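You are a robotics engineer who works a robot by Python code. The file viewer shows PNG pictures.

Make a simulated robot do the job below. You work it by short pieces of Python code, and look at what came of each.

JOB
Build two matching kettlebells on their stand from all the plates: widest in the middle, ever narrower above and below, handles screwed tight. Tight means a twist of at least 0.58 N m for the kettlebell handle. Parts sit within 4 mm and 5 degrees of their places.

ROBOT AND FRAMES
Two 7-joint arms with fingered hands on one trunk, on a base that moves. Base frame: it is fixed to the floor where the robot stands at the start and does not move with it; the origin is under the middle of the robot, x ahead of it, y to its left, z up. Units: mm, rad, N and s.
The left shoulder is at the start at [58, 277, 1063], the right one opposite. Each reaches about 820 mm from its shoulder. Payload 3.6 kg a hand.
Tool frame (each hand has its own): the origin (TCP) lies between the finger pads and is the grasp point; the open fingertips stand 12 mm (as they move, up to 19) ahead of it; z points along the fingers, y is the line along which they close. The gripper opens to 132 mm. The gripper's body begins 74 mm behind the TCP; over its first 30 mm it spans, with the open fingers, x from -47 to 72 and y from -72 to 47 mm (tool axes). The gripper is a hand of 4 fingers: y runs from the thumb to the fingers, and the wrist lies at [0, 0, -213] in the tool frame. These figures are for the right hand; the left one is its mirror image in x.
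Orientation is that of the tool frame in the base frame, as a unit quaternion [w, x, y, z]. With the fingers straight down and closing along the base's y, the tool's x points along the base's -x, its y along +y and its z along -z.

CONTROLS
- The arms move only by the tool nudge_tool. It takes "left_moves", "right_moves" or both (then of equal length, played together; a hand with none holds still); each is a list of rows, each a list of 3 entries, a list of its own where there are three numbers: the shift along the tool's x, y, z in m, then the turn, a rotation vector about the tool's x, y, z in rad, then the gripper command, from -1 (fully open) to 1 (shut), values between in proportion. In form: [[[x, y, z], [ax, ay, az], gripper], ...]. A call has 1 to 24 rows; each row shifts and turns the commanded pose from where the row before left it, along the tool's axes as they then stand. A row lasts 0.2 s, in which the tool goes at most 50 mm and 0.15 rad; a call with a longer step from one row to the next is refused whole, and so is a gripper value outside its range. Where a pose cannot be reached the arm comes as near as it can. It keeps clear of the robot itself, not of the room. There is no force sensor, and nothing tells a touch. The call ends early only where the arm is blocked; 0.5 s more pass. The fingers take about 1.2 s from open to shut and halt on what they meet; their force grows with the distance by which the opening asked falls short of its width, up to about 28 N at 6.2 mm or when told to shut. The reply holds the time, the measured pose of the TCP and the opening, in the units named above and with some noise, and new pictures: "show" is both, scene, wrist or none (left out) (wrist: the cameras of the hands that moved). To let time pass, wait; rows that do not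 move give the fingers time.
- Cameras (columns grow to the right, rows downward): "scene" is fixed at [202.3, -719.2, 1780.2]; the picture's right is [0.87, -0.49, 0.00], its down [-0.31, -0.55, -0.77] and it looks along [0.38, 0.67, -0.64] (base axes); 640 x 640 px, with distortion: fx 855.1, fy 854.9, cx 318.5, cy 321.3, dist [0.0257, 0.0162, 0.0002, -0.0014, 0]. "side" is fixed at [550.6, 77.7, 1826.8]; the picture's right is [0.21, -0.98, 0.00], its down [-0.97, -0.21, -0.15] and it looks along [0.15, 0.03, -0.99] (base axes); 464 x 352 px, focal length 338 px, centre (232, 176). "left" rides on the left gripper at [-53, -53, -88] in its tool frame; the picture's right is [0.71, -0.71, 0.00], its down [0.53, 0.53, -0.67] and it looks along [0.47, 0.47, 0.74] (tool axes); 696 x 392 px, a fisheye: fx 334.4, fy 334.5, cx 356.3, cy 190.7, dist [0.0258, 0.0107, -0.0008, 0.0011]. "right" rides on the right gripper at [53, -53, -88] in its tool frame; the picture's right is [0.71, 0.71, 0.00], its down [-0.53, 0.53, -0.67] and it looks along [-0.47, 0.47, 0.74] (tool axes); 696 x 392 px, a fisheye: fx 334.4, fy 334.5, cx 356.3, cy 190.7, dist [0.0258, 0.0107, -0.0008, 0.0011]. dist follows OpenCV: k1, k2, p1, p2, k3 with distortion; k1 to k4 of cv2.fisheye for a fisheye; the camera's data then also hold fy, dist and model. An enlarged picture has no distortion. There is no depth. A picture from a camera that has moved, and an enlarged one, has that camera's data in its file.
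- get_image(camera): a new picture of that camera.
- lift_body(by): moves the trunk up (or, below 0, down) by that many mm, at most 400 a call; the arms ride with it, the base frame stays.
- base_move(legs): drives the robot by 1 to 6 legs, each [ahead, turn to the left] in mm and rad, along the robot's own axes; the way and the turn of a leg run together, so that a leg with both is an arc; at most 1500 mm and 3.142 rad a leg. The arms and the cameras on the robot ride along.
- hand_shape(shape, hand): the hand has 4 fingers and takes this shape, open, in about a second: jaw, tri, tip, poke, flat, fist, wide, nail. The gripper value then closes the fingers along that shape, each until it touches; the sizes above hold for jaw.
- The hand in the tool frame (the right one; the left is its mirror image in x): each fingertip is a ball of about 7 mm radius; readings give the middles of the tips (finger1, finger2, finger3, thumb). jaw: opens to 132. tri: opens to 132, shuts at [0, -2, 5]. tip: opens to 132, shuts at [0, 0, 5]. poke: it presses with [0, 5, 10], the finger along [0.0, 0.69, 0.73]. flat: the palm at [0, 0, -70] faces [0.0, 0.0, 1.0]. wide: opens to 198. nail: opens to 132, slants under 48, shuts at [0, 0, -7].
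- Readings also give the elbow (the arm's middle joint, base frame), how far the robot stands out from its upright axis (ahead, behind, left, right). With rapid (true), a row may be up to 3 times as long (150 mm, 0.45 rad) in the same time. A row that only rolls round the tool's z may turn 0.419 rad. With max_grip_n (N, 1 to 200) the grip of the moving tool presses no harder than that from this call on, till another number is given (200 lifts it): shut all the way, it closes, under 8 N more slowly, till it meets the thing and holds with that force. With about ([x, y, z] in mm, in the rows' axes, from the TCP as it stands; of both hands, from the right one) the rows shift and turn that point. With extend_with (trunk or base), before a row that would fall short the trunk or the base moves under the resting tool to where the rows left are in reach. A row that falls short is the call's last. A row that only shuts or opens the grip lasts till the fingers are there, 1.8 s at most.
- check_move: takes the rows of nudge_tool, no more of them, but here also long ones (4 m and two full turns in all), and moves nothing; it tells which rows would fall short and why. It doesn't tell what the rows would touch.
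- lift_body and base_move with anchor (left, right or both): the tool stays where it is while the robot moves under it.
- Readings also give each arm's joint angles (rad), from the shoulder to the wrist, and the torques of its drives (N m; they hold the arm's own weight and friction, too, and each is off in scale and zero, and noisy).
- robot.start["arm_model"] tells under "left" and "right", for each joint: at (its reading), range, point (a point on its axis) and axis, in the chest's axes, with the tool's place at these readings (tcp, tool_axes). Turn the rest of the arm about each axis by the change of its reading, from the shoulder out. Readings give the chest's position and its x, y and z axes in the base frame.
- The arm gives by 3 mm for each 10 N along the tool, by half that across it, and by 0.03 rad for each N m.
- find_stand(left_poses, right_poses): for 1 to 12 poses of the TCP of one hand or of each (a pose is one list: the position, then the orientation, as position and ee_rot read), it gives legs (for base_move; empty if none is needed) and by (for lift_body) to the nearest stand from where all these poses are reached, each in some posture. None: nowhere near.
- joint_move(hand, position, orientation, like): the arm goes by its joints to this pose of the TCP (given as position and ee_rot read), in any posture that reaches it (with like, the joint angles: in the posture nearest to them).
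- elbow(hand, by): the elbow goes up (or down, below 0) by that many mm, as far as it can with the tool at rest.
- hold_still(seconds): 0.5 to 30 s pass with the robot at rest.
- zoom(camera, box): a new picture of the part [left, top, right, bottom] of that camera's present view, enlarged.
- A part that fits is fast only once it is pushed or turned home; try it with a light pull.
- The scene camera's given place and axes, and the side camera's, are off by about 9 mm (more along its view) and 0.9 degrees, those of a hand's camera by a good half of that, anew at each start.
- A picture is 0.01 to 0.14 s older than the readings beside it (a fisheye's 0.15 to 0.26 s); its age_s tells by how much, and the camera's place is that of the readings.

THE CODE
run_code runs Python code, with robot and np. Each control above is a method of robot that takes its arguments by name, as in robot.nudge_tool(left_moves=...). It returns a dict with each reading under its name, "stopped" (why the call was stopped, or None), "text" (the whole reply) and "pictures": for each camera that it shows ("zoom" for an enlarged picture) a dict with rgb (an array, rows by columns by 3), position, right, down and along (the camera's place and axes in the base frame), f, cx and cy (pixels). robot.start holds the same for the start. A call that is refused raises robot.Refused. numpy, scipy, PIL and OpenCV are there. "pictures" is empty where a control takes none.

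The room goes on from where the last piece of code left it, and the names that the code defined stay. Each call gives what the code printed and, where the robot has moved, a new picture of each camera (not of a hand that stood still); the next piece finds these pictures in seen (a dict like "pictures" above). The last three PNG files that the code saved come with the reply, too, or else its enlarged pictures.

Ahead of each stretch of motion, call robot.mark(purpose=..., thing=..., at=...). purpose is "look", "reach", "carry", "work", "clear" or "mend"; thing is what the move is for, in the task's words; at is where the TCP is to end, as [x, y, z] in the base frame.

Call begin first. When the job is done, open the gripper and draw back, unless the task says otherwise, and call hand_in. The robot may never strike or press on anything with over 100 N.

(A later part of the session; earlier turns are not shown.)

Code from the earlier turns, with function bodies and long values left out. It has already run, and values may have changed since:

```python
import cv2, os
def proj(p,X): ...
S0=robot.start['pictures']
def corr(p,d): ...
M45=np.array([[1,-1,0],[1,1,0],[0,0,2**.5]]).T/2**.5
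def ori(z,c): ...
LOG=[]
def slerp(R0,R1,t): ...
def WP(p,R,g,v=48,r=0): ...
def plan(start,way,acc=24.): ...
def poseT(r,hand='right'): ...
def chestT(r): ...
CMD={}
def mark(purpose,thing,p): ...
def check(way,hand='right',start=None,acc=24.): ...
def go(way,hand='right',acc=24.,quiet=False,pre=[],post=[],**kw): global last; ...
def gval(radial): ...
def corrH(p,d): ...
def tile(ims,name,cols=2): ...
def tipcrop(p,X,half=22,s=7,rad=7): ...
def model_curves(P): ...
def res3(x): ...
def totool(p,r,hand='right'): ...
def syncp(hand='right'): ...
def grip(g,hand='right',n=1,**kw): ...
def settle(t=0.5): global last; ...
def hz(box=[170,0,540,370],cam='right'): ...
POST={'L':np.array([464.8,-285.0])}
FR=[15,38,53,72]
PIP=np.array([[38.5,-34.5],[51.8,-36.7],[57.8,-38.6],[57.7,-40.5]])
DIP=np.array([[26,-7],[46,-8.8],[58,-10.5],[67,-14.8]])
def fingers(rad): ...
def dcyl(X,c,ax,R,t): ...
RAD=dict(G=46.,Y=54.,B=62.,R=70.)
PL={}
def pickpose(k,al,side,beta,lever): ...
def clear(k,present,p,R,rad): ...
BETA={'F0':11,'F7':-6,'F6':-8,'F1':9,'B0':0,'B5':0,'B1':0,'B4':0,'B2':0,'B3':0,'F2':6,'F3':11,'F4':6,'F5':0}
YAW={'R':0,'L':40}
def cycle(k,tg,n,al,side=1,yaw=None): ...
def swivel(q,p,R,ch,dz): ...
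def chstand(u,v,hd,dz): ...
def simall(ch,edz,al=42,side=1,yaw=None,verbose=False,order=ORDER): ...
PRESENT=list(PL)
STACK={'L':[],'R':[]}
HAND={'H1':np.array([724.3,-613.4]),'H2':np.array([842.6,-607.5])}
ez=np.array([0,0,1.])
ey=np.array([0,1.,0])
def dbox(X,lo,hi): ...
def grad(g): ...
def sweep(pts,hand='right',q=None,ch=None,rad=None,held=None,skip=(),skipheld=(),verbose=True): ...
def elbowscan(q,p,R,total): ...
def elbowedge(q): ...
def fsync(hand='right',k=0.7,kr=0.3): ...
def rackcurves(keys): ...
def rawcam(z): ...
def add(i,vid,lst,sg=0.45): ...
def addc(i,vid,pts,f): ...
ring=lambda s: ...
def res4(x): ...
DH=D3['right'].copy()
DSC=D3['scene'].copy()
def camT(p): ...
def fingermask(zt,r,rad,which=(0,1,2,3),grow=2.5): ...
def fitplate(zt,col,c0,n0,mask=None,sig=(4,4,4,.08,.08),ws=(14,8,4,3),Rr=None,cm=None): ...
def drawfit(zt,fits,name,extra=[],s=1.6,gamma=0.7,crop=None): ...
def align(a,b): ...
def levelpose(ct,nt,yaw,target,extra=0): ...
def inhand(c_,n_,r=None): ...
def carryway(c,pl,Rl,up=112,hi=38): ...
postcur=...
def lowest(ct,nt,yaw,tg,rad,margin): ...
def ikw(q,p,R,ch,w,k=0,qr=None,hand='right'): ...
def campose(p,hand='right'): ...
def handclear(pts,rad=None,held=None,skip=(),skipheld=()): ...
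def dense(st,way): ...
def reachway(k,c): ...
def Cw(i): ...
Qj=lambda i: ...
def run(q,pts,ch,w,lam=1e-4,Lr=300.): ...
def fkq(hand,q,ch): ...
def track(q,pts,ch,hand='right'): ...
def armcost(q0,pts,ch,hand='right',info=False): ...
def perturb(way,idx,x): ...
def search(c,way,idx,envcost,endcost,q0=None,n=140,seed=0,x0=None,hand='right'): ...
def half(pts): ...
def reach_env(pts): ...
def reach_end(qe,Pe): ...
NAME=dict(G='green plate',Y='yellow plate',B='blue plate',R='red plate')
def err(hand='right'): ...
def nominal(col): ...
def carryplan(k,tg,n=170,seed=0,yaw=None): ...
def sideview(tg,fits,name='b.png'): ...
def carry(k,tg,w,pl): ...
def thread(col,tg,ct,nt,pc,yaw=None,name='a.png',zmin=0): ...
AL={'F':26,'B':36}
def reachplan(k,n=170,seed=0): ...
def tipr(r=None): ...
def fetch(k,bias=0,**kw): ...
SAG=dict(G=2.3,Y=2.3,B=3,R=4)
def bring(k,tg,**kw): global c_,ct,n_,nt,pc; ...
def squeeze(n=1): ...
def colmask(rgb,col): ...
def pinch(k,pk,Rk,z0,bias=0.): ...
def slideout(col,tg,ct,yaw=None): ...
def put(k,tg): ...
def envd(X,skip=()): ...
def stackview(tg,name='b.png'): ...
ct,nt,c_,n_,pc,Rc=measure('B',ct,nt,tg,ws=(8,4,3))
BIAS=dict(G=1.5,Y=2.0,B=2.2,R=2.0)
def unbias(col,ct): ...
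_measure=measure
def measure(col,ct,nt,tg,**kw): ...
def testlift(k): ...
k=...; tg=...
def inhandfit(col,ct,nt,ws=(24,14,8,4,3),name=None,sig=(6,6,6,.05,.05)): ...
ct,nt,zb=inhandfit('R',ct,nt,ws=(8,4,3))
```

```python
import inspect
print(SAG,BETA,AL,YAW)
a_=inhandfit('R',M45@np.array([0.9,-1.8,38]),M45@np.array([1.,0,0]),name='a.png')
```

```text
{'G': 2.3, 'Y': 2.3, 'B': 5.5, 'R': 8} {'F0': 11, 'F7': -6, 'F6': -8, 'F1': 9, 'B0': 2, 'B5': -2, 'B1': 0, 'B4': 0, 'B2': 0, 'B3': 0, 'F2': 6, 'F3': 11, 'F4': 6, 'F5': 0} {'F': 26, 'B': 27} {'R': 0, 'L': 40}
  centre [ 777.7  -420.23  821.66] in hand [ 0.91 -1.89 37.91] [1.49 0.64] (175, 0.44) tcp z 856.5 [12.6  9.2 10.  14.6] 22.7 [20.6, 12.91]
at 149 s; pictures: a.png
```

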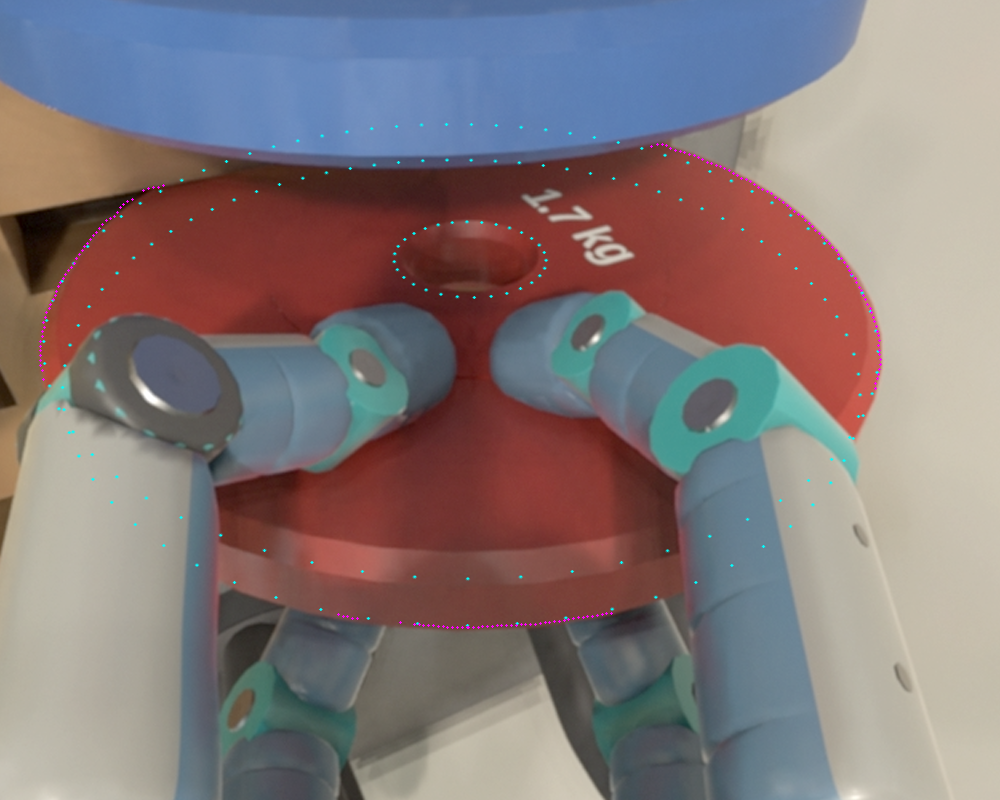

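```python
for i,(h,c,r) in enumerate(LOG):
    if h=='right' and c['g']>0.99:
        p,R=poseT(r)
        print(i,r['clock'],(p-c['p']).round(1),p.round(0),tipr(r),[t[2] for t in r['right_fingertips']],r['right_grip_width'])
print(FR,PIP,DIP)
print(robot.start.keys())
```

```text
3 15.1 [ 0.9 -0.8 -2.2] [ 613. -562.  841.] [13.3 12.2 11.4 13.2] [5.1, 5.2, 4.9, 4.9] 15.1
4 17.9 [ 1.3 -1.  -0.3] [ 465. -286.  868.] [13.3 12.2 11.4 13.2] [5.1, 5.2, 4.9, 4.9] 15.0
5 19.3 [ 1.1 -0.3  5.1] [ 465. -284.  850.] [13.3 13.3 12.3 13.1] [5.1, 4.0, 4.3, 3.4] 15.5
9 28.8 [-4.8  1.8 -0.9] [ 615. -665.  842.] [12.8 14.4 14.  11.3] [4.5, 5.5, 4.7, 3.7] 15.3
10 31.7 [ 2.1  2.1 -0.6] [ 467. -531.  868.] [12.8 16.4 13.3  9.5] [4.5, 5.3, 5.2, 3.3] 15.9
11 33.7 [1.5 1.8 2.4] [ 461. -535.  850.] [12.8 16.4 12.7 11.1] [4.5, 5.3, 4.0, 2.5] 16.0
16 47.0 [-0.1  0.5  0.1] [ 619. -486.  818.] [15.3 18.2 18.5 14.8] [4.3, 4.5, 5.5, 3.8] 21.8
17 52.1 [-2.1  0.1  0.2] [ 434. -535.  914.] [11.3 13.4 12.  10. ] [2.1, 3.8, 3.0, 1.7] 20.2
18 54.4 [ 0.7  2.8 -0.6] [ 434. -533.  853.] [11.3 13.4 12.  10. ] [2.1, 3.8, 3.0, 1.7] 20.2
19 56.1 [-1.4  2.3  0.4] [ 432. -534.  803.] [11.3 13.4 12.  10. ] [2.1, 3.8, 3.0, 1.7] 20.2
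23 64.8 [-1.5 -0.6  0.1] [ 617. -199.  826.] [18.4 19.1 18.2 19.3] [6.0, 5.8, 4.9, 5.2] 21.8
24 69.1 [-0.8 -0.3 -3. ] [ 434. -535.  910.] [13.9 16.6 17.5 13.6] [5.0, 4.9, 5.3, 3.6] 21.0
25 71.5 [-2.3  0.8  1.4] [ 430. -547.  821.] [13.9 16.6 15.6 13.6] [5.0, 4.9, 3.5, 3.6] 21.0
29 79.8 [1.3 0.2 0.4] [ 623. -238.  820.] [18.7 16.1 14.9 18.2] [5.0, 4.9, 4.6, 5.8] 23.2
30 85.6 [-0.9  1.2 -1.1] [ 440. -303.  912.] [17.1 15.8 14.2 16. ] [4.9, 4.3, 4.2, 4.0] 23.4
31 88.2 [-0.7  2.2  1.6] [ 443. -304.  805.] [17.1 15.8 14.2 16.5] [4.9, 4.3, 4.2, 3.1] 23.6
35 96.8 [ 1.1 -2.6  0.3] [ 623. -448.  828.] [14.7 17.3 16.8 15. ] [4.3, 3.8, 4.6, 2.6] 24.6
36 101.7 [-0.8  3.  -1.4] [ 441. -302.  912.] [14.2 15.2 15.7 13.3] [3.9, 4.1, 3.8, 1.8] 23.2
37 104.0 [ 0.5 -0.3  0.6] [ 443. -305.  820.] [14.2 15.2 15.7 13.3] [3.9, 4.1, 3.8, 1.8] 23.2
41 113.6 [-0.6  0.2  0.3] [ 760. -472.  835.] [17.3 16.4 15.6 17.1] [1.8, 1.9, 2.3, 2.1] 32.9
42 115.1 [-0.9 -0.2  0.4] [ 760. -473.  853.] [17.6 16.4 15.6 15.7] [3.7, 1.9, 2.3, 2.1] 32.4
43 119.7 [-3.1  2.4  0.3] [ 431. -532.  914.] [15.4 16.4 15.6 15.7] [2.2, 1.9, 2.3, 2.1] 32.3
44 121.9 [ 0.4  3.1 -2.4] [ 433. -533.  836.] [15.4 16.4 15.6 15.7] [2.2, 1.9, 2.3, 2.1] 32.3
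48 130.4 [0.7 0.4 2. ] [ 761. -212.  837.] [17.4 16.2 15.8 17. ] [2.3, 2.1, 1.3, 3.3] 30.4
49 134.8 [ 0.   0.2 -1. ] [ 442. -305.  912.] [17.7 16.3 16.5 15.7] [3.1, 2.5, 1.8, 2.5] 29.6
50 137.0 [ 0.5  0.6 -1.7] [ 443. -306.  838.] [17.7 16.3 16.5 15.7] [3.1, 2.5, 1.8, 2.5] 29.6
54 145.7 [ 0.  -0.4  1. ] [ 762. -421.  845.] [19.5 17.5 16.9 23.8] [6.5, 6.0, 6.2, 4.6] 26.3
55 147.2 [ 0.2 -1.3 -5.7] [ 762. -422.  856.] [12.7  9.2 10.6 14.6] [4.0, 1.7, 2.7, 1.5] 23.7
[15, 38, 53, 72] [[ 38.5 -34.5]
 [ 51.8 -36.7]
 [ 57.8 -38.6]
 [ 57.7 -40.5]] [[ 26.   -7. ]
 [ 46.   -8.8]
 [ 58.  -10.5]
 [ 67.  -14.8]]
dict_keys(['stopped', 'text', 'clock', 'left_position', 'left_ee_rot', 'left_grip_width', 'left_shape', 'left_fingertips', 'left_joint angles', 'left_joint torques', 'left_elbow', 'right_position', 'right_ee_rot', 'right_grip_width', 'right_shape', 'right_fingertips', 'right_joint angles', 'right_joint torques', 'right_elbow', 'trunk travel left (down, up)', 'robot x, y, heading', 'stands out', 'chest position', 'chest axes', 'pictures', 'arm_model'])
at 149 s; pictures: none, as the robot has not moved
```

```python
c=CMD['right'];mark('carry',NAME['R'],np.r_[POST['R'],850])
r=go([WP(c['p']+[0,0,16],c['R'],1,v=10)],quiet=True);settle();print(tipr(),last['right_joint torques'],err())
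ctb,ntb,_=inhandfit('R',a_[0],a_[1],name='a.png')
```

```text
rows 2 err [-0.25 -1.6  -0.55] [0.14 0.63 0.05]
[12.   8.1 10.  14.7] [20.33, 13.35, 10.88, 4.47, -1.15, 1.67, -0.07] [-0.05 -1.52 -0.15]
  centre [ 777.7  -421.59  839.47] in hand [ 0.44 -4.82 40.26] [ 3.16 -0.12] (251, 0.54) tcp z 877.5 [12.   8.1 10.  14.7] 21.7 [20.33, 13.35]
at 150 s; pictures: scene, right, side, a.png
```

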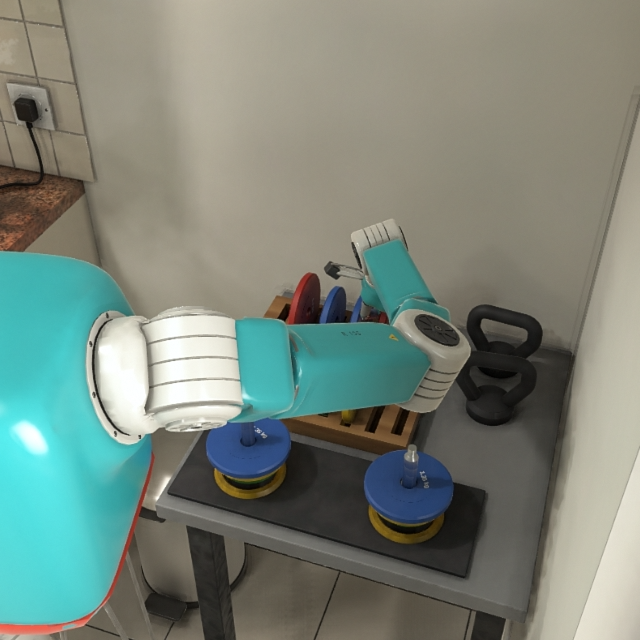

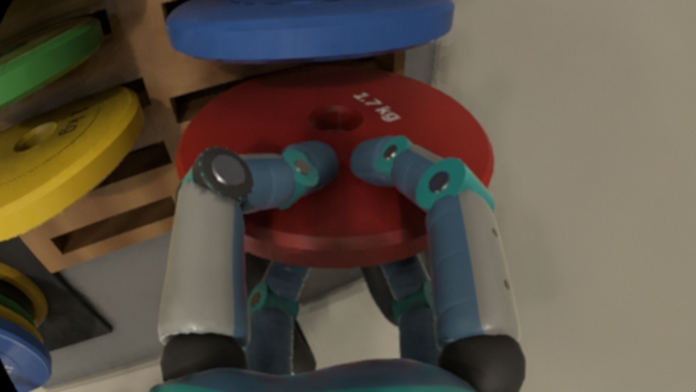

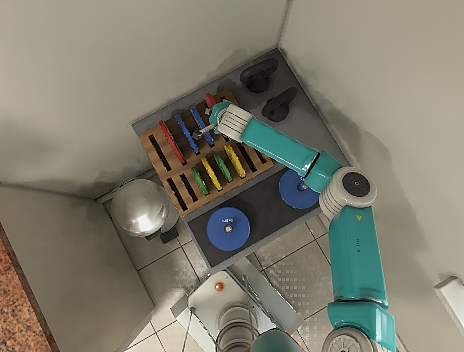

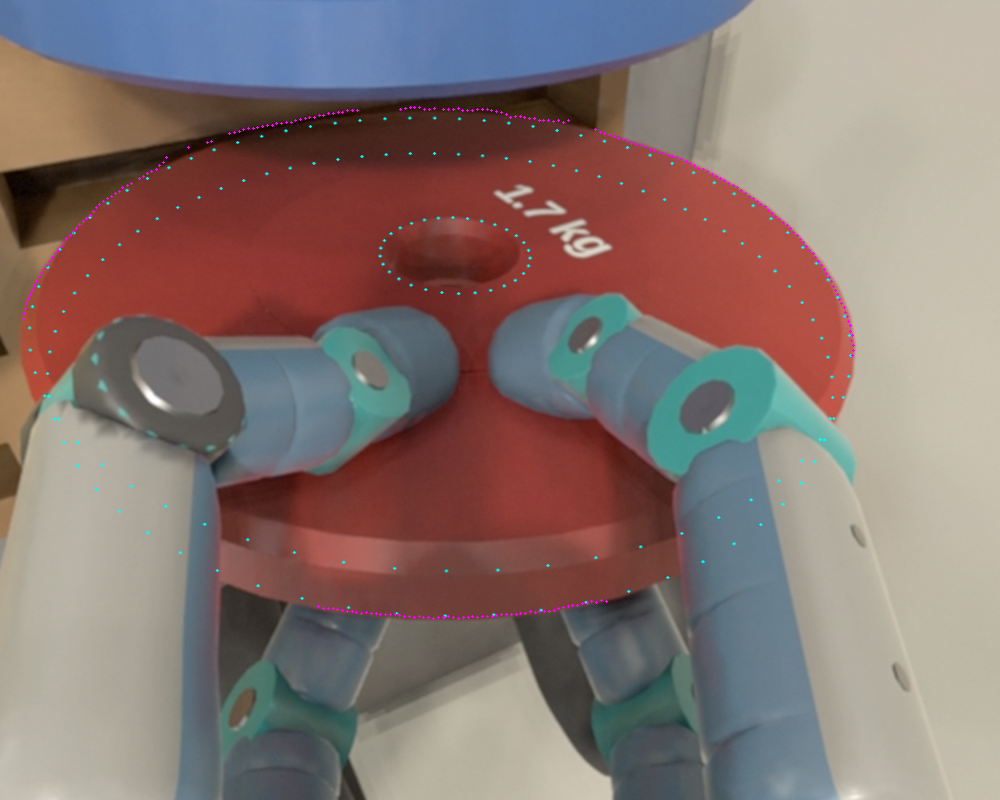

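```python
settle(1.0);ctb2,ntb2,_=inhandfit('R',ctb,ntb)
PL['B1']['c'][2]=839.5
nominal0=nominal
NOM={}
def nominal(col):
    if col in NOM: return NOM[col]
    return nominal0(col)
s_=np.radians(12);NOM['R']=(M45@np.array([-35*np.sin(s_)*.8,-6,40.]),M45@np.array([np.cos(s_),0,np.sin(s_)]))
if 'B1' in PRESENT: PRESENT.remove('B1')
w,ct,nt,pl,good=carryplan('B1','R');print(good,pl)
for x in w: print(x['p'].round(),(x['R']@M45).round(2).T.tolist())
for p,R,g in plan(CMD['right'],w,18.): print(p.round(),(M45.T@R.T@[0,0,-1.]).round(2))
```

```text
centre [ 777.84 -421.78  839.51] in hand [ 0.44 -4.76 40.31] [ 3.25 -0.18] (252, 0.5) tcp z 877.6 [12.   8.1 10.  14.7] 21.7 [20.5, 13.29]
20 rows: every row is in reach
  cost 11.9 [ 1.1  -0.71 -0.6   0.54 -0.8   0.52  1.48 -0.07  0.15 -0.74 -0.8   0.09  0.07 -0.19 -0.31  0.3  -0.2  -0.74]
   {'margin': array([0.31, 0.79, 1.92, 0.43, 1.87, 0.86, 0.63]), 'edge': -704, 'torso': 90, 'arm': 99, 'dqmax': np.float64(0.26), 'qend': array([-0.8 ,  0.39,  0.09,  1.81,  0.47,  0.72,  2.37]), 'elbow': array([ -24., -523., 1029.])}
  sweep bad 0 elbow edge v -705 end elbow [ -24. -522. 1029.] jmargin 0.32 1 hand-postR:21@10 plate-B2:51@0 hand-stackR:53@16 plate-postR:60@10 plate-back:60@0 plate-F2:63@7
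True [ 423.96 -540.3   911.38]
[ 762. -420.  920.] [[0.0, 1.0, 0.0], [0.89, 0.0, 0.45], [0.45, 0.0, -0.89]]
[ 783. -442.  987.] [[0.02, 0.98, 0.22], [0.78, -0.15, 0.6], [0.62, 0.16, -0.77]]
[ 636. -483.  988.] [[0.13, 0.62, 0.77], [0.3, -0.77, 0.57], [0.95, 0.15, -0.29]]
[ 436. -546.  944.] [[-0.19, 0.25, 0.95], [0.09, -0.96, 0.27], [0.98, 0.14, 0.16]]
[ 424. -540.  911.] [[-0.21, -0.0, 0.98], [0.0, -1.0, 0.0], [0.98, 0.0, 0.21]]
[ 762. -420.  892.] [-0.   -0.45  0.89]
[ 762. -421.  914.] [-0.   -0.46  0.89]
[ 769. -427.  941.] [-0.07 -0.51  0.86]
[ 776. -436.  968.] [-0.16 -0.57  0.81]
[ 771. -444.  984.] [-0.25 -0.62  0.75]
[ 753. -450.  988.] [-0.34 -0.65  0.68]
[ 730. -456.  988.] [-0.43 -0.66  0.61]
[ 708. -463.  988.] [-0.52 -0.66  0.54]
[ 686. -469.  988.] [-0.61 -0.65  0.46]
[ 663. -475.  988.] [-0.68 -0.62  0.38]
[ 634. -484.  985.] [-0.76 -0.58  0.3 ]
[ 597. -495.  979.] [-0.83 -0.53  0.2 ]
[ 556. -508.  970.] [-0.88 -0.47  0.11]
[ 514. -521.  961.] [-0.91 -0.41  0.02]
[ 473. -534.  952.] [-0.94 -0.34 -0.08]
[ 441. -544.  942.] [-0.95 -0.26 -0.15]
[ 433. -544.  934.] [-0.96 -0.2  -0.18]
[ 430. -543.  928.] [-0.97 -0.14 -0.19]
[ 428. -542.  922.] [-0.98 -0.09 -0.2 ]
[ 426. -541.  916.] [-0.98 -0.04 -0.2 ]
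[ 424. -540.  911.] [-0.98 -0.   -0.21]
at 151 s; pictures: scene, side, 263_zoom.png
```

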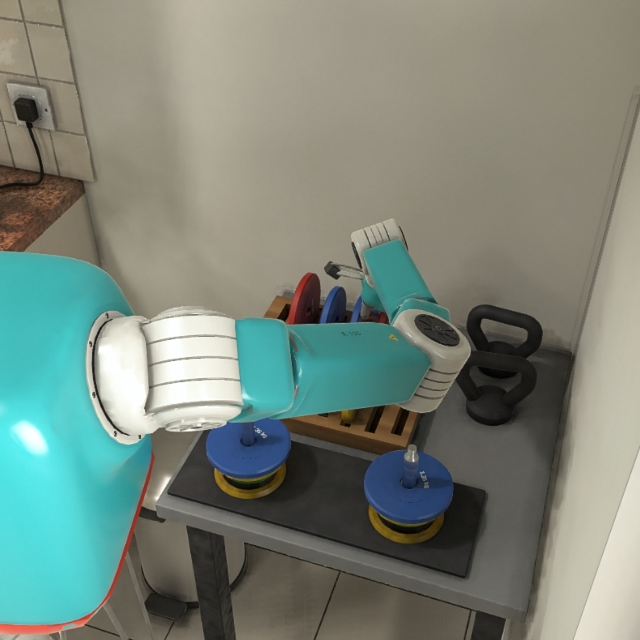

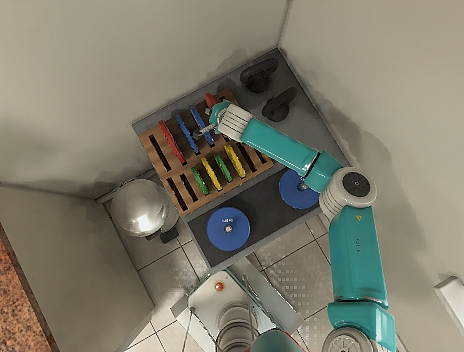

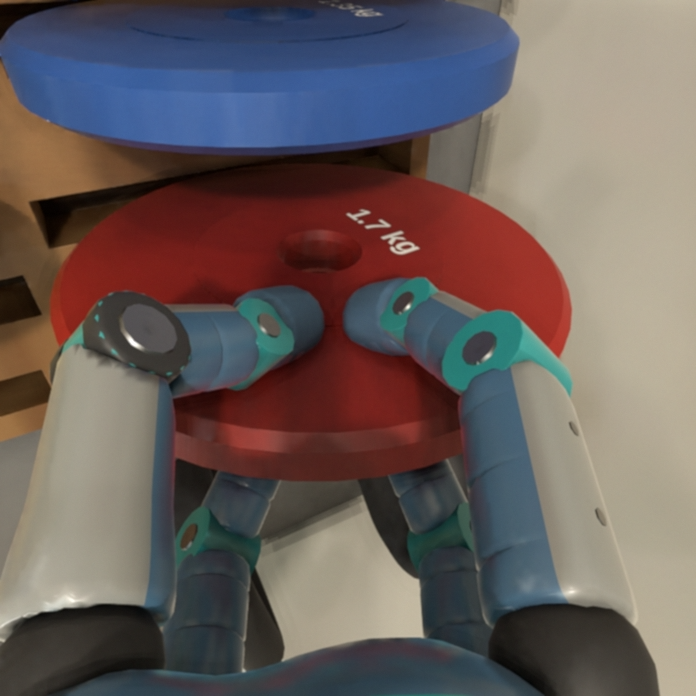

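```python
def rollori(z,roll):
    z=np.array(z,float);z/=np.linalg.norm(z);up=ez-z[2]*z;up/=np.linalg.norm(up);lf=np.cross(up,z);r=np.radians(roll)
    return ori(z,np.cos(r)*up+np.sin(r)*lf)
def gperp(R,sw=7.8):
    g=M45.T@R.T@[0,0,-1.];return abs(g[1])*np.cos(np.radians(sw))-g[2]*np.sin(np.radians(sw))
def carryplan2(k,tg,n=220,seed=0,yaw=None,acc=20.,lim=.33,sw=7.8):
    col=PL[k]['col'];ct,nt=nominal(col);c=CMD['right'];yaw=YAW[tg] if yaw is None else yaw;R_=RAD[col]
    pl,Rl=levelpose(ct,nt,yaw,np.r_[POST[tg],914]);up=(925 if k[0]=='F' else 958)-PL[k]['c'][2];z0=c['R'][:,2];z1=Rl[:,2]
    zz=lambda t:(z0*(1-t)+z1*t)+[0,.14*np.sin(np.pi*min(1,t*1.5+.25)),0]*(1 if tg=='R' else 0) if False else (z0*(1-t)+z1*t)+np.array([0,.12,0])*(t<.9)
    p1=c['p']+[0,-8,up];p3=pl+[10,0,38]
    w1=WP(p1,rollori(zz(.02),62),1,v=40,r=35);w1b=WP(p1+(p3-p1)*.12+[0,0,8],rollori(zz(.22),30),1,v=44,r=40)
    w2=WP((p1+p3)/2+[0,0,12],rollori(zz(.6),14),1,v=46,r=70);w3=WP(p3,slerp(w2['R'],Rl,.85),1,v=46,r=30)
    way=[WP(c['p']+[0,0,42],c['R'],1,v=20,r=14),w1,w1b,w2,w3,WP(pl,Rl,1,v=20)]
    def env(pts):
        H=half(pts);i0=next(i for i,(p,R,g) in enumerate(H) if p[2]>c['p'][2]+50)
        b=handclear(H[i0:-2],rad=16,held=(ct,nt,R_));return sum(max(0,(16 if 'post' in kk else 14 if kk.replace('pl','') in PL else 12)-v) for kk,v in b.items())*1.2+60*max(0,max(gperp(R,sw) for p,R,g in pts[2:])-lim)
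    end=lambda qe,Pe:10*max(0,.35-qe[1])+10*max(0,qe[1]-.85)+8*max(0,abs(qe[4])-1.9)
    w,x,bc=search(c,way,[1,2,3,4],env,end,n=n,seed=seed);pts=check(w);print('  cost',round(bc,1));inf=armcost(np.array(last['right_joint angles']),pts,chestT(last),info=True);print('  ',inf)
    _,bad,ev,b=sweep(pts[3:],q=track(np.array(last['right_joint angles']),pts[:3],chestT(last))[0][-1],rad=16,held=(ct,nt,R_))
    good=(not bad) and inf['edge']>-716 and inf['margin'].min()>.08 and inf['torso']>8 and b[0][1][0]>7
    return w,ct,nt,pl,good
w,ct,nt,pl,good=carryplan2('B1','R');print(good,pl)
for p,R,g in plan(CMD['right'],w): print(p.round(),(M45.T@R.T@[0,0,-1.]).round(2),R[:,2].round(2),round(gperp(R),2))
```

```text
20 rows: every row is in reach
  cost 10.7
   {'margin': array([0.29, 0.76, 1.92, 0.4 , 1.84, 0.76, 0.58]), 'edge': -703, 'torso': 86, 'arm': 107, 'dqmax': np.float64(0.25), 'qend': array([-0.8 ,  0.36,  0.11,  1.82,  0.43,  0.7 ,  2.41]), 'elbow': array([ -25., -517., 1026.])}
  sweep bad 0 elbow edge v -704 end elbow [ -25. -515. 1025.] jmargin 0.3 1 hand-postR:22@16 plate-B2:35@4 hand-stackR:53@16 plate-postR:66@15 arm-wall:67@8 plate-F2:69@0
True [ 423.96 -540.3   911.38]
[ 762. -420.  893.] [-0.   -0.45  0.89] [ 0.45  0.   -0.89] 0.33
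[ 762. -420.  914.] [-0.   -0.45  0.89] [ 0.45  0.   -0.89] 0.33
[ 765. -422.  941.] [-0.07 -0.45  0.89] [ 0.46  0.03 -0.89] 0.33
[ 768. -425.  965.] [-0.15 -0.44  0.88] [ 0.46  0.06 -0.88] 0.32
[ 771. -427.  989.] [-0.22 -0.43  0.88] [ 0.48  0.08 -0.88] 0.31
[ 768. -431. 1000.] [-0.31 -0.42  0.85] [ 0.51  0.12 -0.85] 0.3
[ 758. -435.  998.] [-0.4  -0.42  0.81] [ 0.57  0.14 -0.81] 0.31
[ 748. -440.  995.] [-0.49 -0.41  0.77] [ 0.62  0.17 -0.77] 0.3
[ 736. -444.  992.] [-0.58 -0.39  0.71] [ 0.68  0.18 -0.71] 0.29
[ 716. -453.  990.] [-0.67 -0.37  0.64] [ 0.74  0.2  -0.64] 0.28
[ 688. -464.  988.] [-0.76 -0.34  0.55] [ 0.8   0.22 -0.55] 0.26
[ 660. -475.  987.] [-0.84 -0.3   0.46] [ 0.86  0.23 -0.46] 0.24
[ 630. -485.  985.] [-0.9  -0.26  0.35] [ 0.91  0.22 -0.35] 0.21
[ 594. -495.  981.] [-0.95 -0.21  0.24] [ 0.95  0.21 -0.24] 0.18
[ 552. -503.  974.] [-0.98 -0.16  0.13] [ 0.97  0.18 -0.13] 0.14
[ 508. -511.  967.] [-0.99 -0.1   0.02] [ 0.99  0.14 -0.02] 0.1
[ 464. -518.  959.] [-1.   -0.04 -0.08] [0.99 0.1  0.08] 0.05
[ 430. -527.  945.] [-0.99  0.   -0.17] [0.98 0.05 0.17] 0.02
[ 425. -535.  925.] [-0.98  0.   -0.2 ] [0.98 0.02 0.2 ] 0.03
[ 424. -540.  911.] [-0.98  0.   -0.21] [0.98 0.   0.21] 0.03
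at 151 s; pictures: scene, side
```

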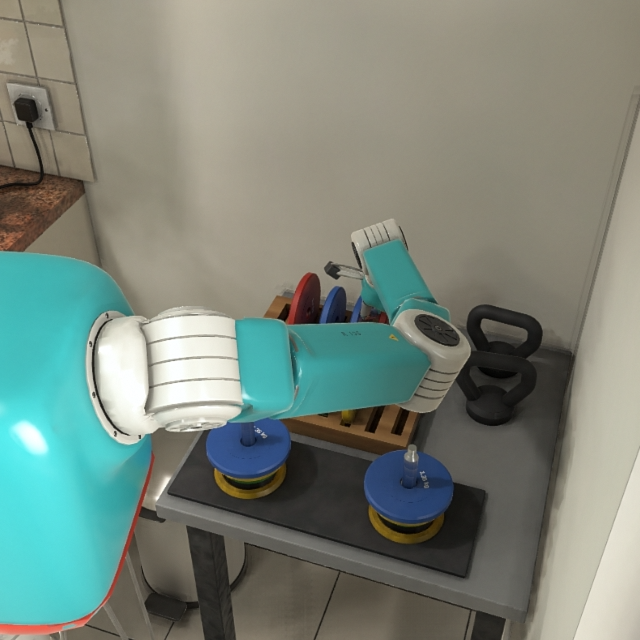

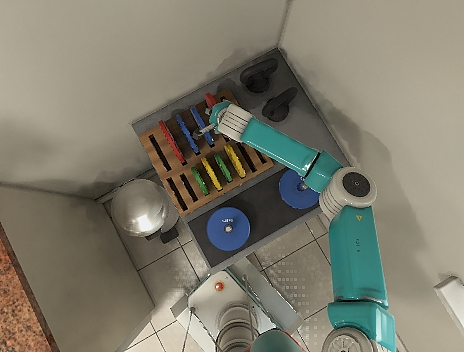

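```python
def bring2(k,tg,pre=None,**kw):
    global ct,nt,pc,c_,n_
    if k in PRESENT: PRESENT.remove(k)
    w,ct,nt,pl,good=pre or carryplan2(k,tg,**kw)
    if not good: print('no good path');return False
    col=PL[k]['col'];c=CMD['right'];mark('carry',NAME[col],np.r_[pl[:2],805+14*len(STACK[tg])]);r=go(w,quiet=True,acc=22.);settle();print('  tips',tipr(),last['right_grip_width'],last['right_joint angles'])
    ct,nt,c_,n_,pc,Rc=measure(col,ct,nt,tg);sideview(tg,[(col,c_,n_,[])]);return r['stopped'] is None
print(bring2('B1','R',pre=(w,ct,nt,pl,good)))
```

```text
rows 20 err [-2.56 -0.7  -1.18] [-0.51  1.18 -0.01]
  tips [12.2  6.8 12.  13.3] 22.1 [-0.81, 0.377, 0.108, 1.827, 0.459, 0.688, 2.382]
  plate [ 464.05 -530.06  912.43] normal [-0.77 -0.32] in hand [ -5.96 -11.81  41.25] [ 0.57 10.26] (267, 0.47, array([0.2, 0.1, 0.1]), array([0.1, 0.1])) cam err [-1.56 -1.5  -0.94]
True
at 156 s; pictures: scene, right, side, a.png, b.png
```

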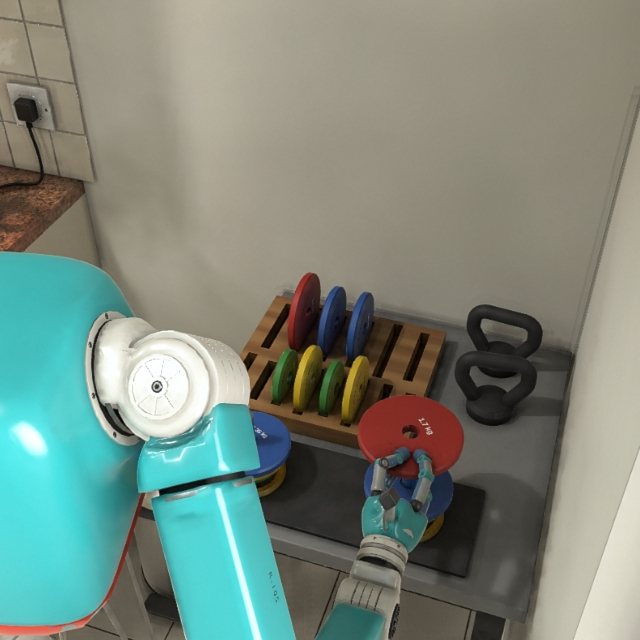

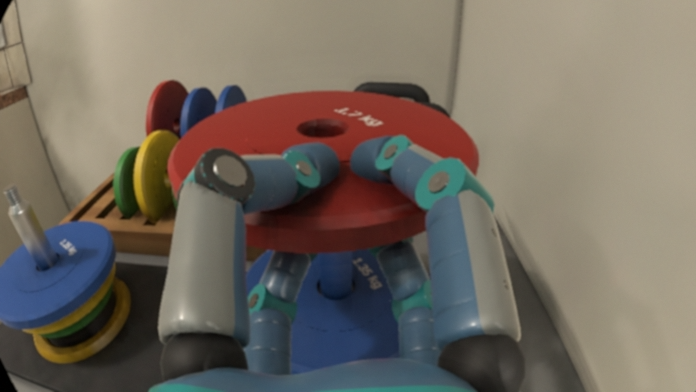

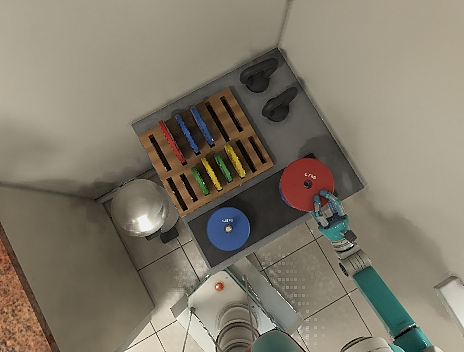

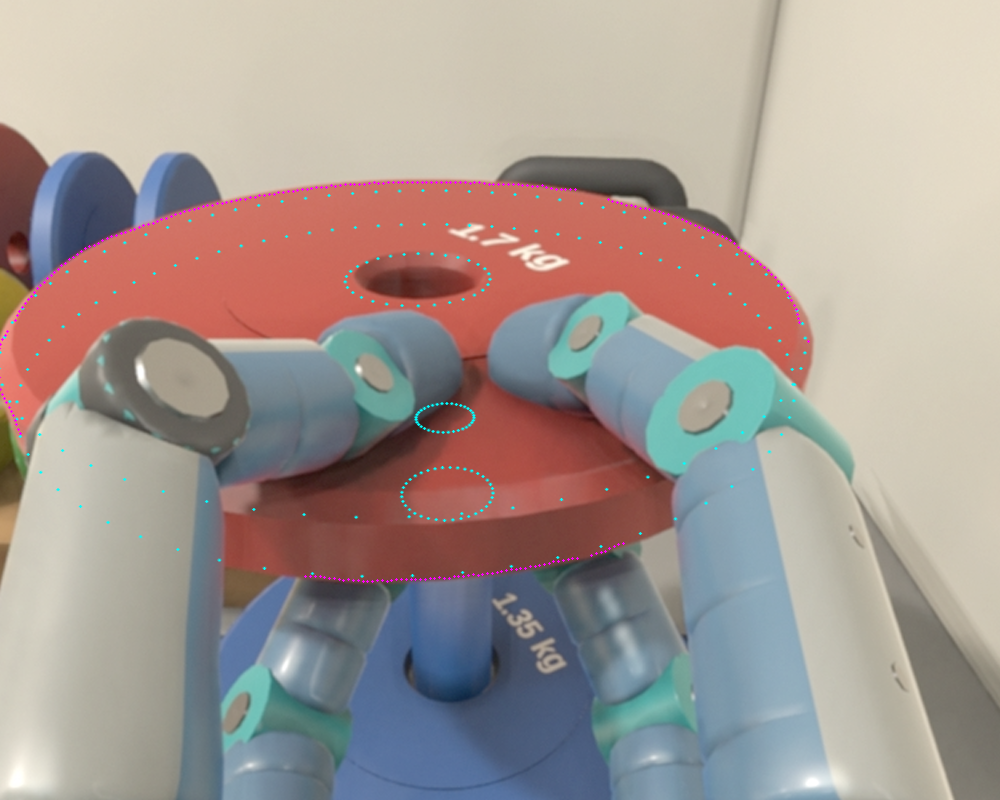

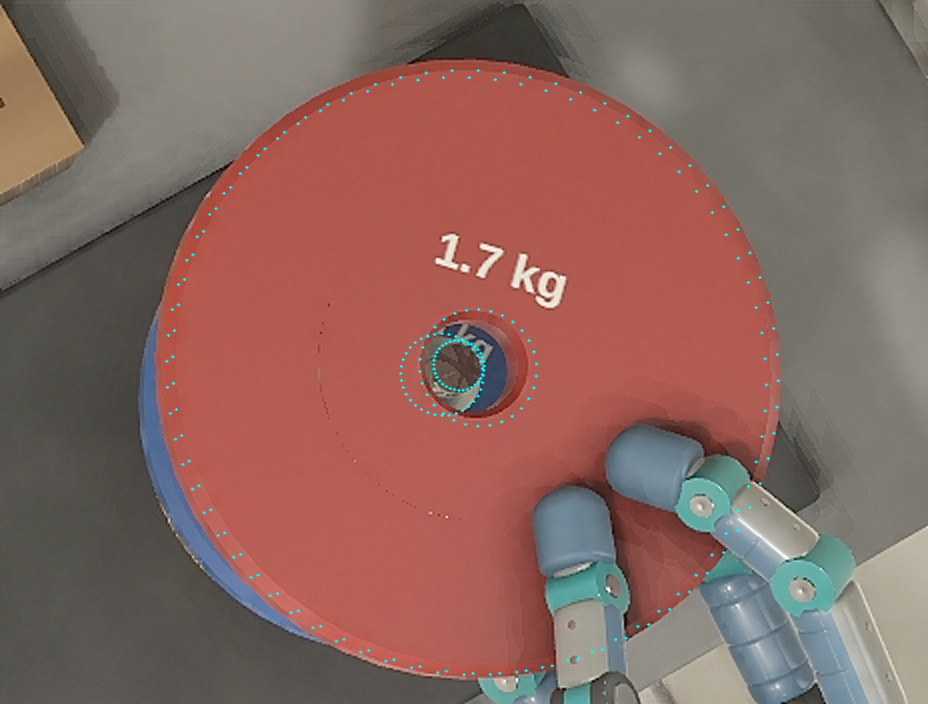

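```python
print(put('B1','R'),STACK)
```

```text
release at 863.0 {'table': 67, 'mat': 65, 'stackL': 171, 'stackR': 4}
   {'margin': array([0.36, 0.78, 2.46, 0.72, 2.41, 1.21, 0.6 ]), 'edge': -588, 'torso': 90, 'arm': 118, 'dqmax': np.float64(0.05), 'qend': array([-0.72,  0.38,  0.06,  1.62,  0.43,  0.8 ,  2.4 ]), 'elbow': array([  -3., -521., 1011.])}
   rows 5 err [ 0.27  0.51 -1.61] [-0.31  0.93 -0.33]
   down err [ 1.19 -0.19 -1.54] [[13.4, -0.1, 4.6], [0.0, 9.1, 1.7], [-12.0, 0.1, 3.0], [-0.2, -13.9, 2.0]] [2.5, 6.7, 5.74, 11.58, 0.0, 4.51, 0.11]
   slide [15. 30. 43.] [np.float64(-5.0), np.float64(-14.0), np.float64(-14.0)]
   rows 6 err [3.29 0.58 1.76] [ 0.05  0.05 -0.28]
  out True [-0.822, 0.37, 0.016, 1.585, 0.417, 0.944, 2.412] [ -32. -518. 1031.]
True {'L': ['G', 'Y', 'B'], 'R': ['G', 'Y', 'B', 'R']}
at 161 s; pictures: scene, right, side, a.png, b.png
```

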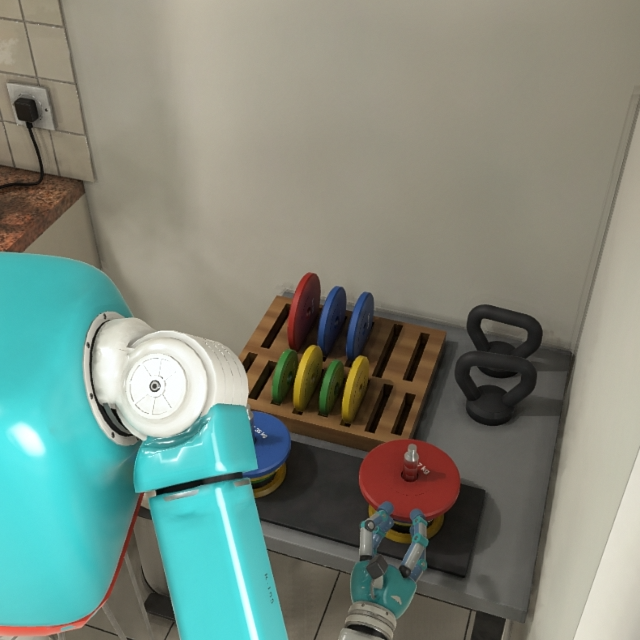

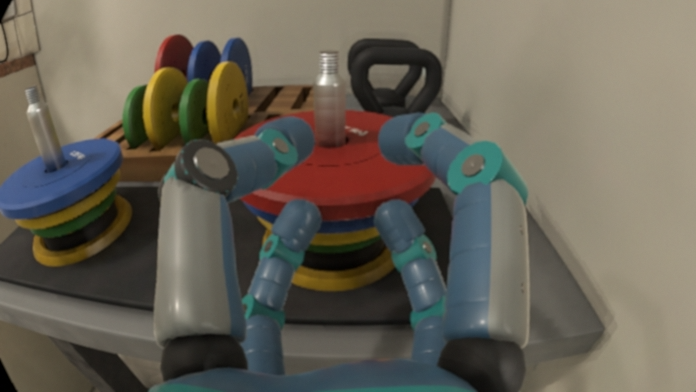

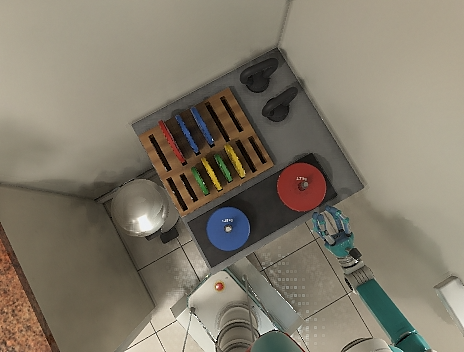

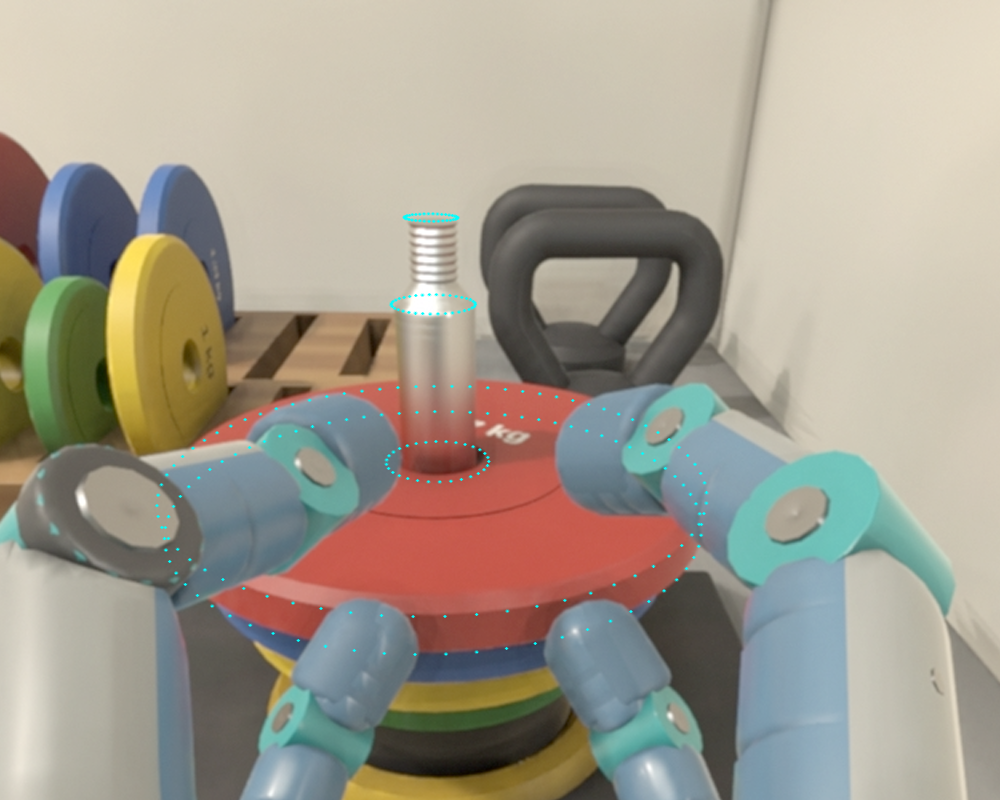

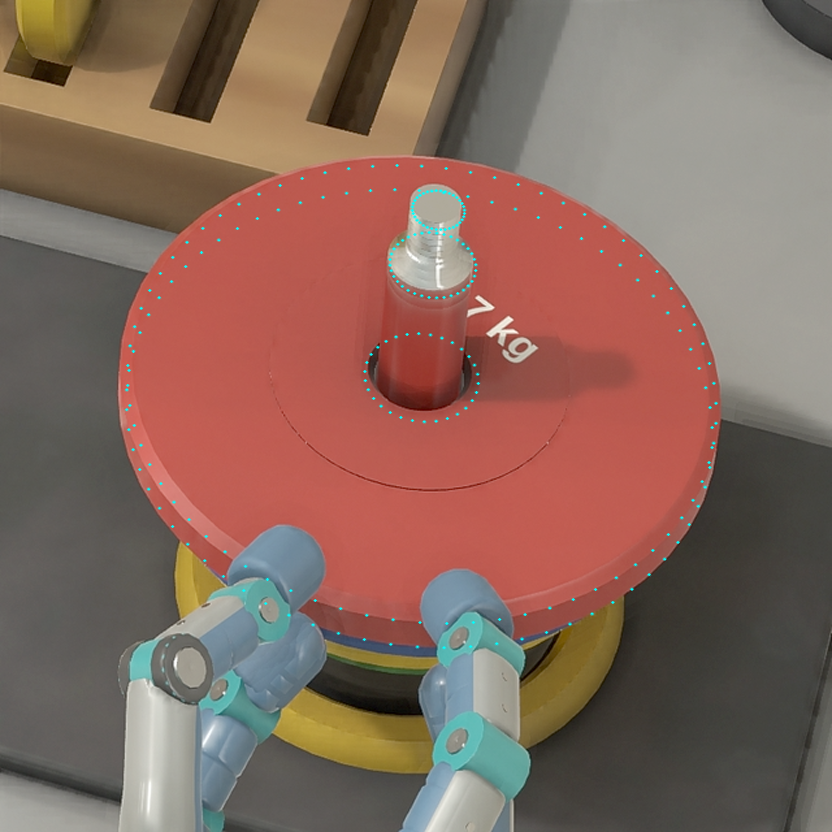

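```python
def pinch(k,pk,Rk,z0,bias=0.):
    e=err();CMD['right']['p']=CMD['right']['p']+e*[.6,.8,.4];tgt=pk+[0,bias,0]
    r=go([WP(tgt,Rk,gval(26),v=19)],quiet=True);e=err();print('   at plate err',e)
    if r['stopped'] is None and abs(e[1])<4 and np.linalg.norm(e)<5:
        if abs(e[1])>1.2: CMD['right']['p']=CMD['right']['p']+e*[0,.8,0]
        r=go([],pre=[(tgt,Rk,gval(24)),(tgt,Rk,1.0)],quiet=True)
        return r['stopped'] is None and 12<tipr().mean()<21.5
    return False
```

```text
at 161 s; pictures: none, as the robot has not moved
```

```python
LEV={'B4':19};ALK={'B4':20}
def reachway(k,c):
    lev=LEV.get(k,23);pk,Rk,z0=pickpose(k,ALK.get(k,AL[k[0]]),1,BETA[k],lev);R_=RAD[PL[k]['col']];dpre=R_-lev+32;g_=gval(26)
    pre=pk-z0*dpre;opts=[]
    for zt1 in (905,920,935,950,970):
        for h2 in (15,35,55,80):
            way=[WP([c['p'][0]+5,c['p'][1]+0.06*(pre[1]-c['p'][1]),max(zt1,c['p'][2]+10)],slerp(c['R'],Rk,.12),g_,r=60),WP(pre-z0*15+[0,0,h2],slerp(c['R'],Rk,.93),g_,r=30),WP(pre,Rk,g_,v=30)]
            opts.append((zt1+h2*1.2,way))
    for cost,way in sorted(opts,key=lambda o:o[0]):
        b=handclear(dense(c,way)[3:])
        if min(v for kk,v in b.items() if kk.startswith('post'))>20 and min(v for kk,v in b.items() if kk in PL)>14 and min(b.values())>9: return way,pk,Rk,z0,dpre
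    raise Exception('no way '+str(b))
k='B4';tg='L';print(fetch(k))
```

```text
16 rows: every row is in reach
  cost 9.1 [ 0.07  0.43 -0.46 -0.07 -0.22  0.   -0.02  0.15 -0.1   0.   -0.61  0.15  0.18  0.28 -0.24 -0.1   0.26 -0.11] 
   {'margin': array([0.24, 0.79, 1.88, 0.35, 2.09, 0.58, 0.62]), 'edge': -668, 'torso': 86, 'arm': 109, 'dqmax': np.float64(0.25), 'qend': array([ 0.87,  0.67, -0.69,  1.29,  0.77, -1.42,  1.58]), 'elbow': array([ 445., -452., 1106.])}
  sweep bad 0 elbow edge v -667 end elbow [ 445. -453. 1107.] jmargin 0.24 1 hand-stackR:19@0 hand-postR:21@4 hand-B4:28@15 hand-B3:48@15 hand-F4:49@9 hand-F2:54@8
   rows 16 err [2.86 2.78 1.75] [ 0.08 -0.05 -0.1 ]
   pre err [3.33 2.62 1.07] [0.876, 0.668, -0.682, 1.281, 0.77, -1.428, 1.578]
   rows 5 err [ 1.04 -1.54  0.85] [ 0.07  0.08 -0.02]
   at plate err [ 1.01 -2.05  1.1 ]
   rows 2 err [-0.03  0.87  2.45] [ 0.07  0.08 -0.02]
   t 167.8 [18.9 13.2 13.4 18.7] 25.8 [4.1, 3.8, 4.3, 4.2]
True
at 168 s; pictures: scene, right, side, a.png
```

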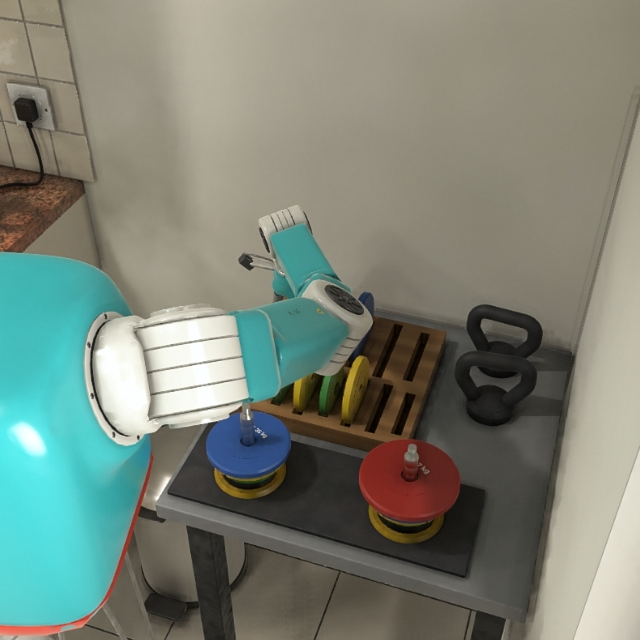

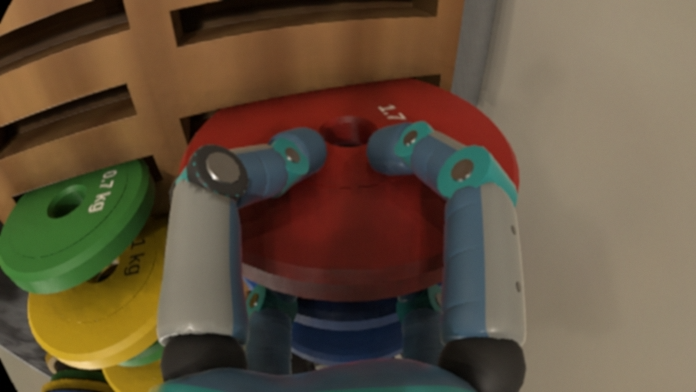

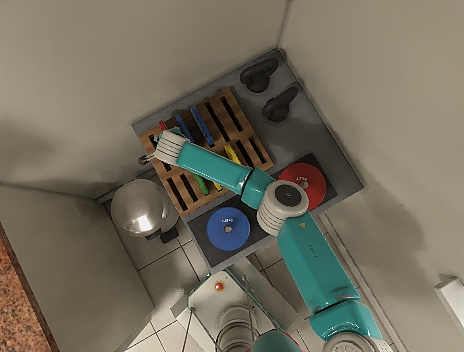

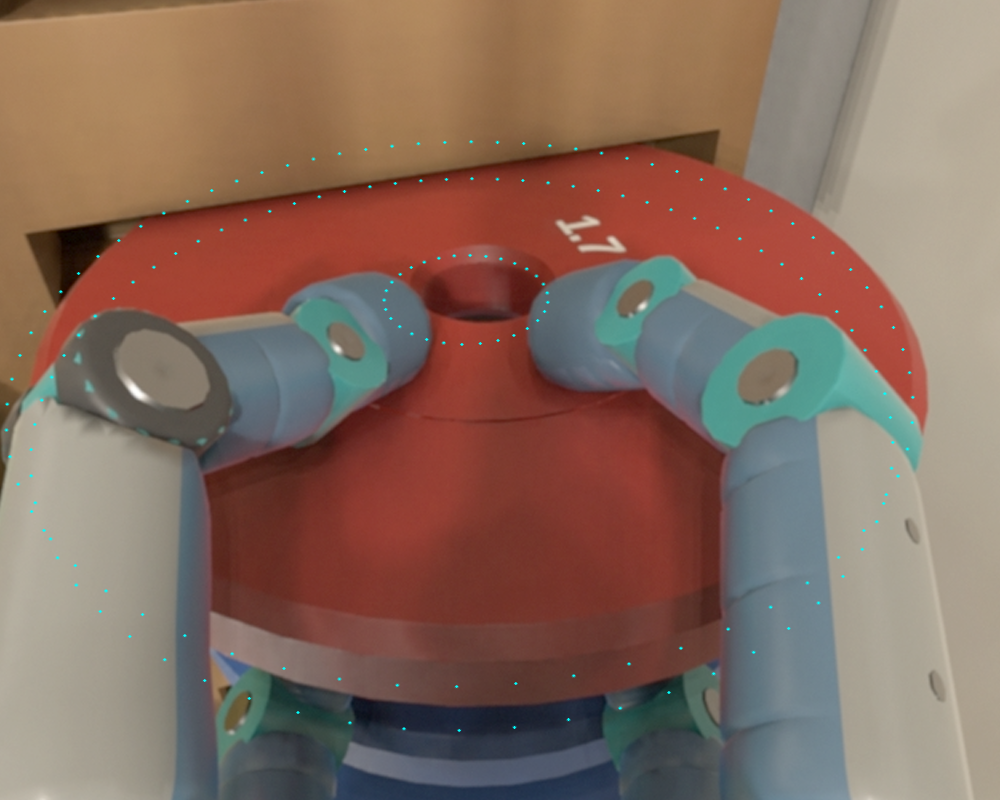

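```python
def testlift(k,h=22):
    c=CMD['right'];col=PL[k]['col'];mark('carry',NAME[col],np.r_[POST[tg],850])
    r=go([WP(c['p']+[0,0,h],c['R'],1,v=11)],quiet=True);settle();print(tipr(),err())
    ct2,nt2,zt=inhandfit(col,M45@np.array([0,0,LEV.get(k,23)+8.]),M45@np.array([1.,0,0]),name='a.png');PL[k]['c'][2]+=h;return ct2,nt2
ctb,ntb=testlift(k)
```

```text
rows 3 err [-0.05  1.15  0.65] [-0.04  0.29 -0.12]
[18.9 13.2 13.  18.4] [-0.08 -0.55  0.35]
  centre [ 777.92 -264.03  836.76] in hand [ 1.77 -0.04 28.24] [ 0.55 -0.88] (184, 0.46) tcp z 863.4 [18.9 13.2 13.  18.4] 24.7 [24.07, 7.19]
at 169 s; pictures: scene, right, side, a.png
```

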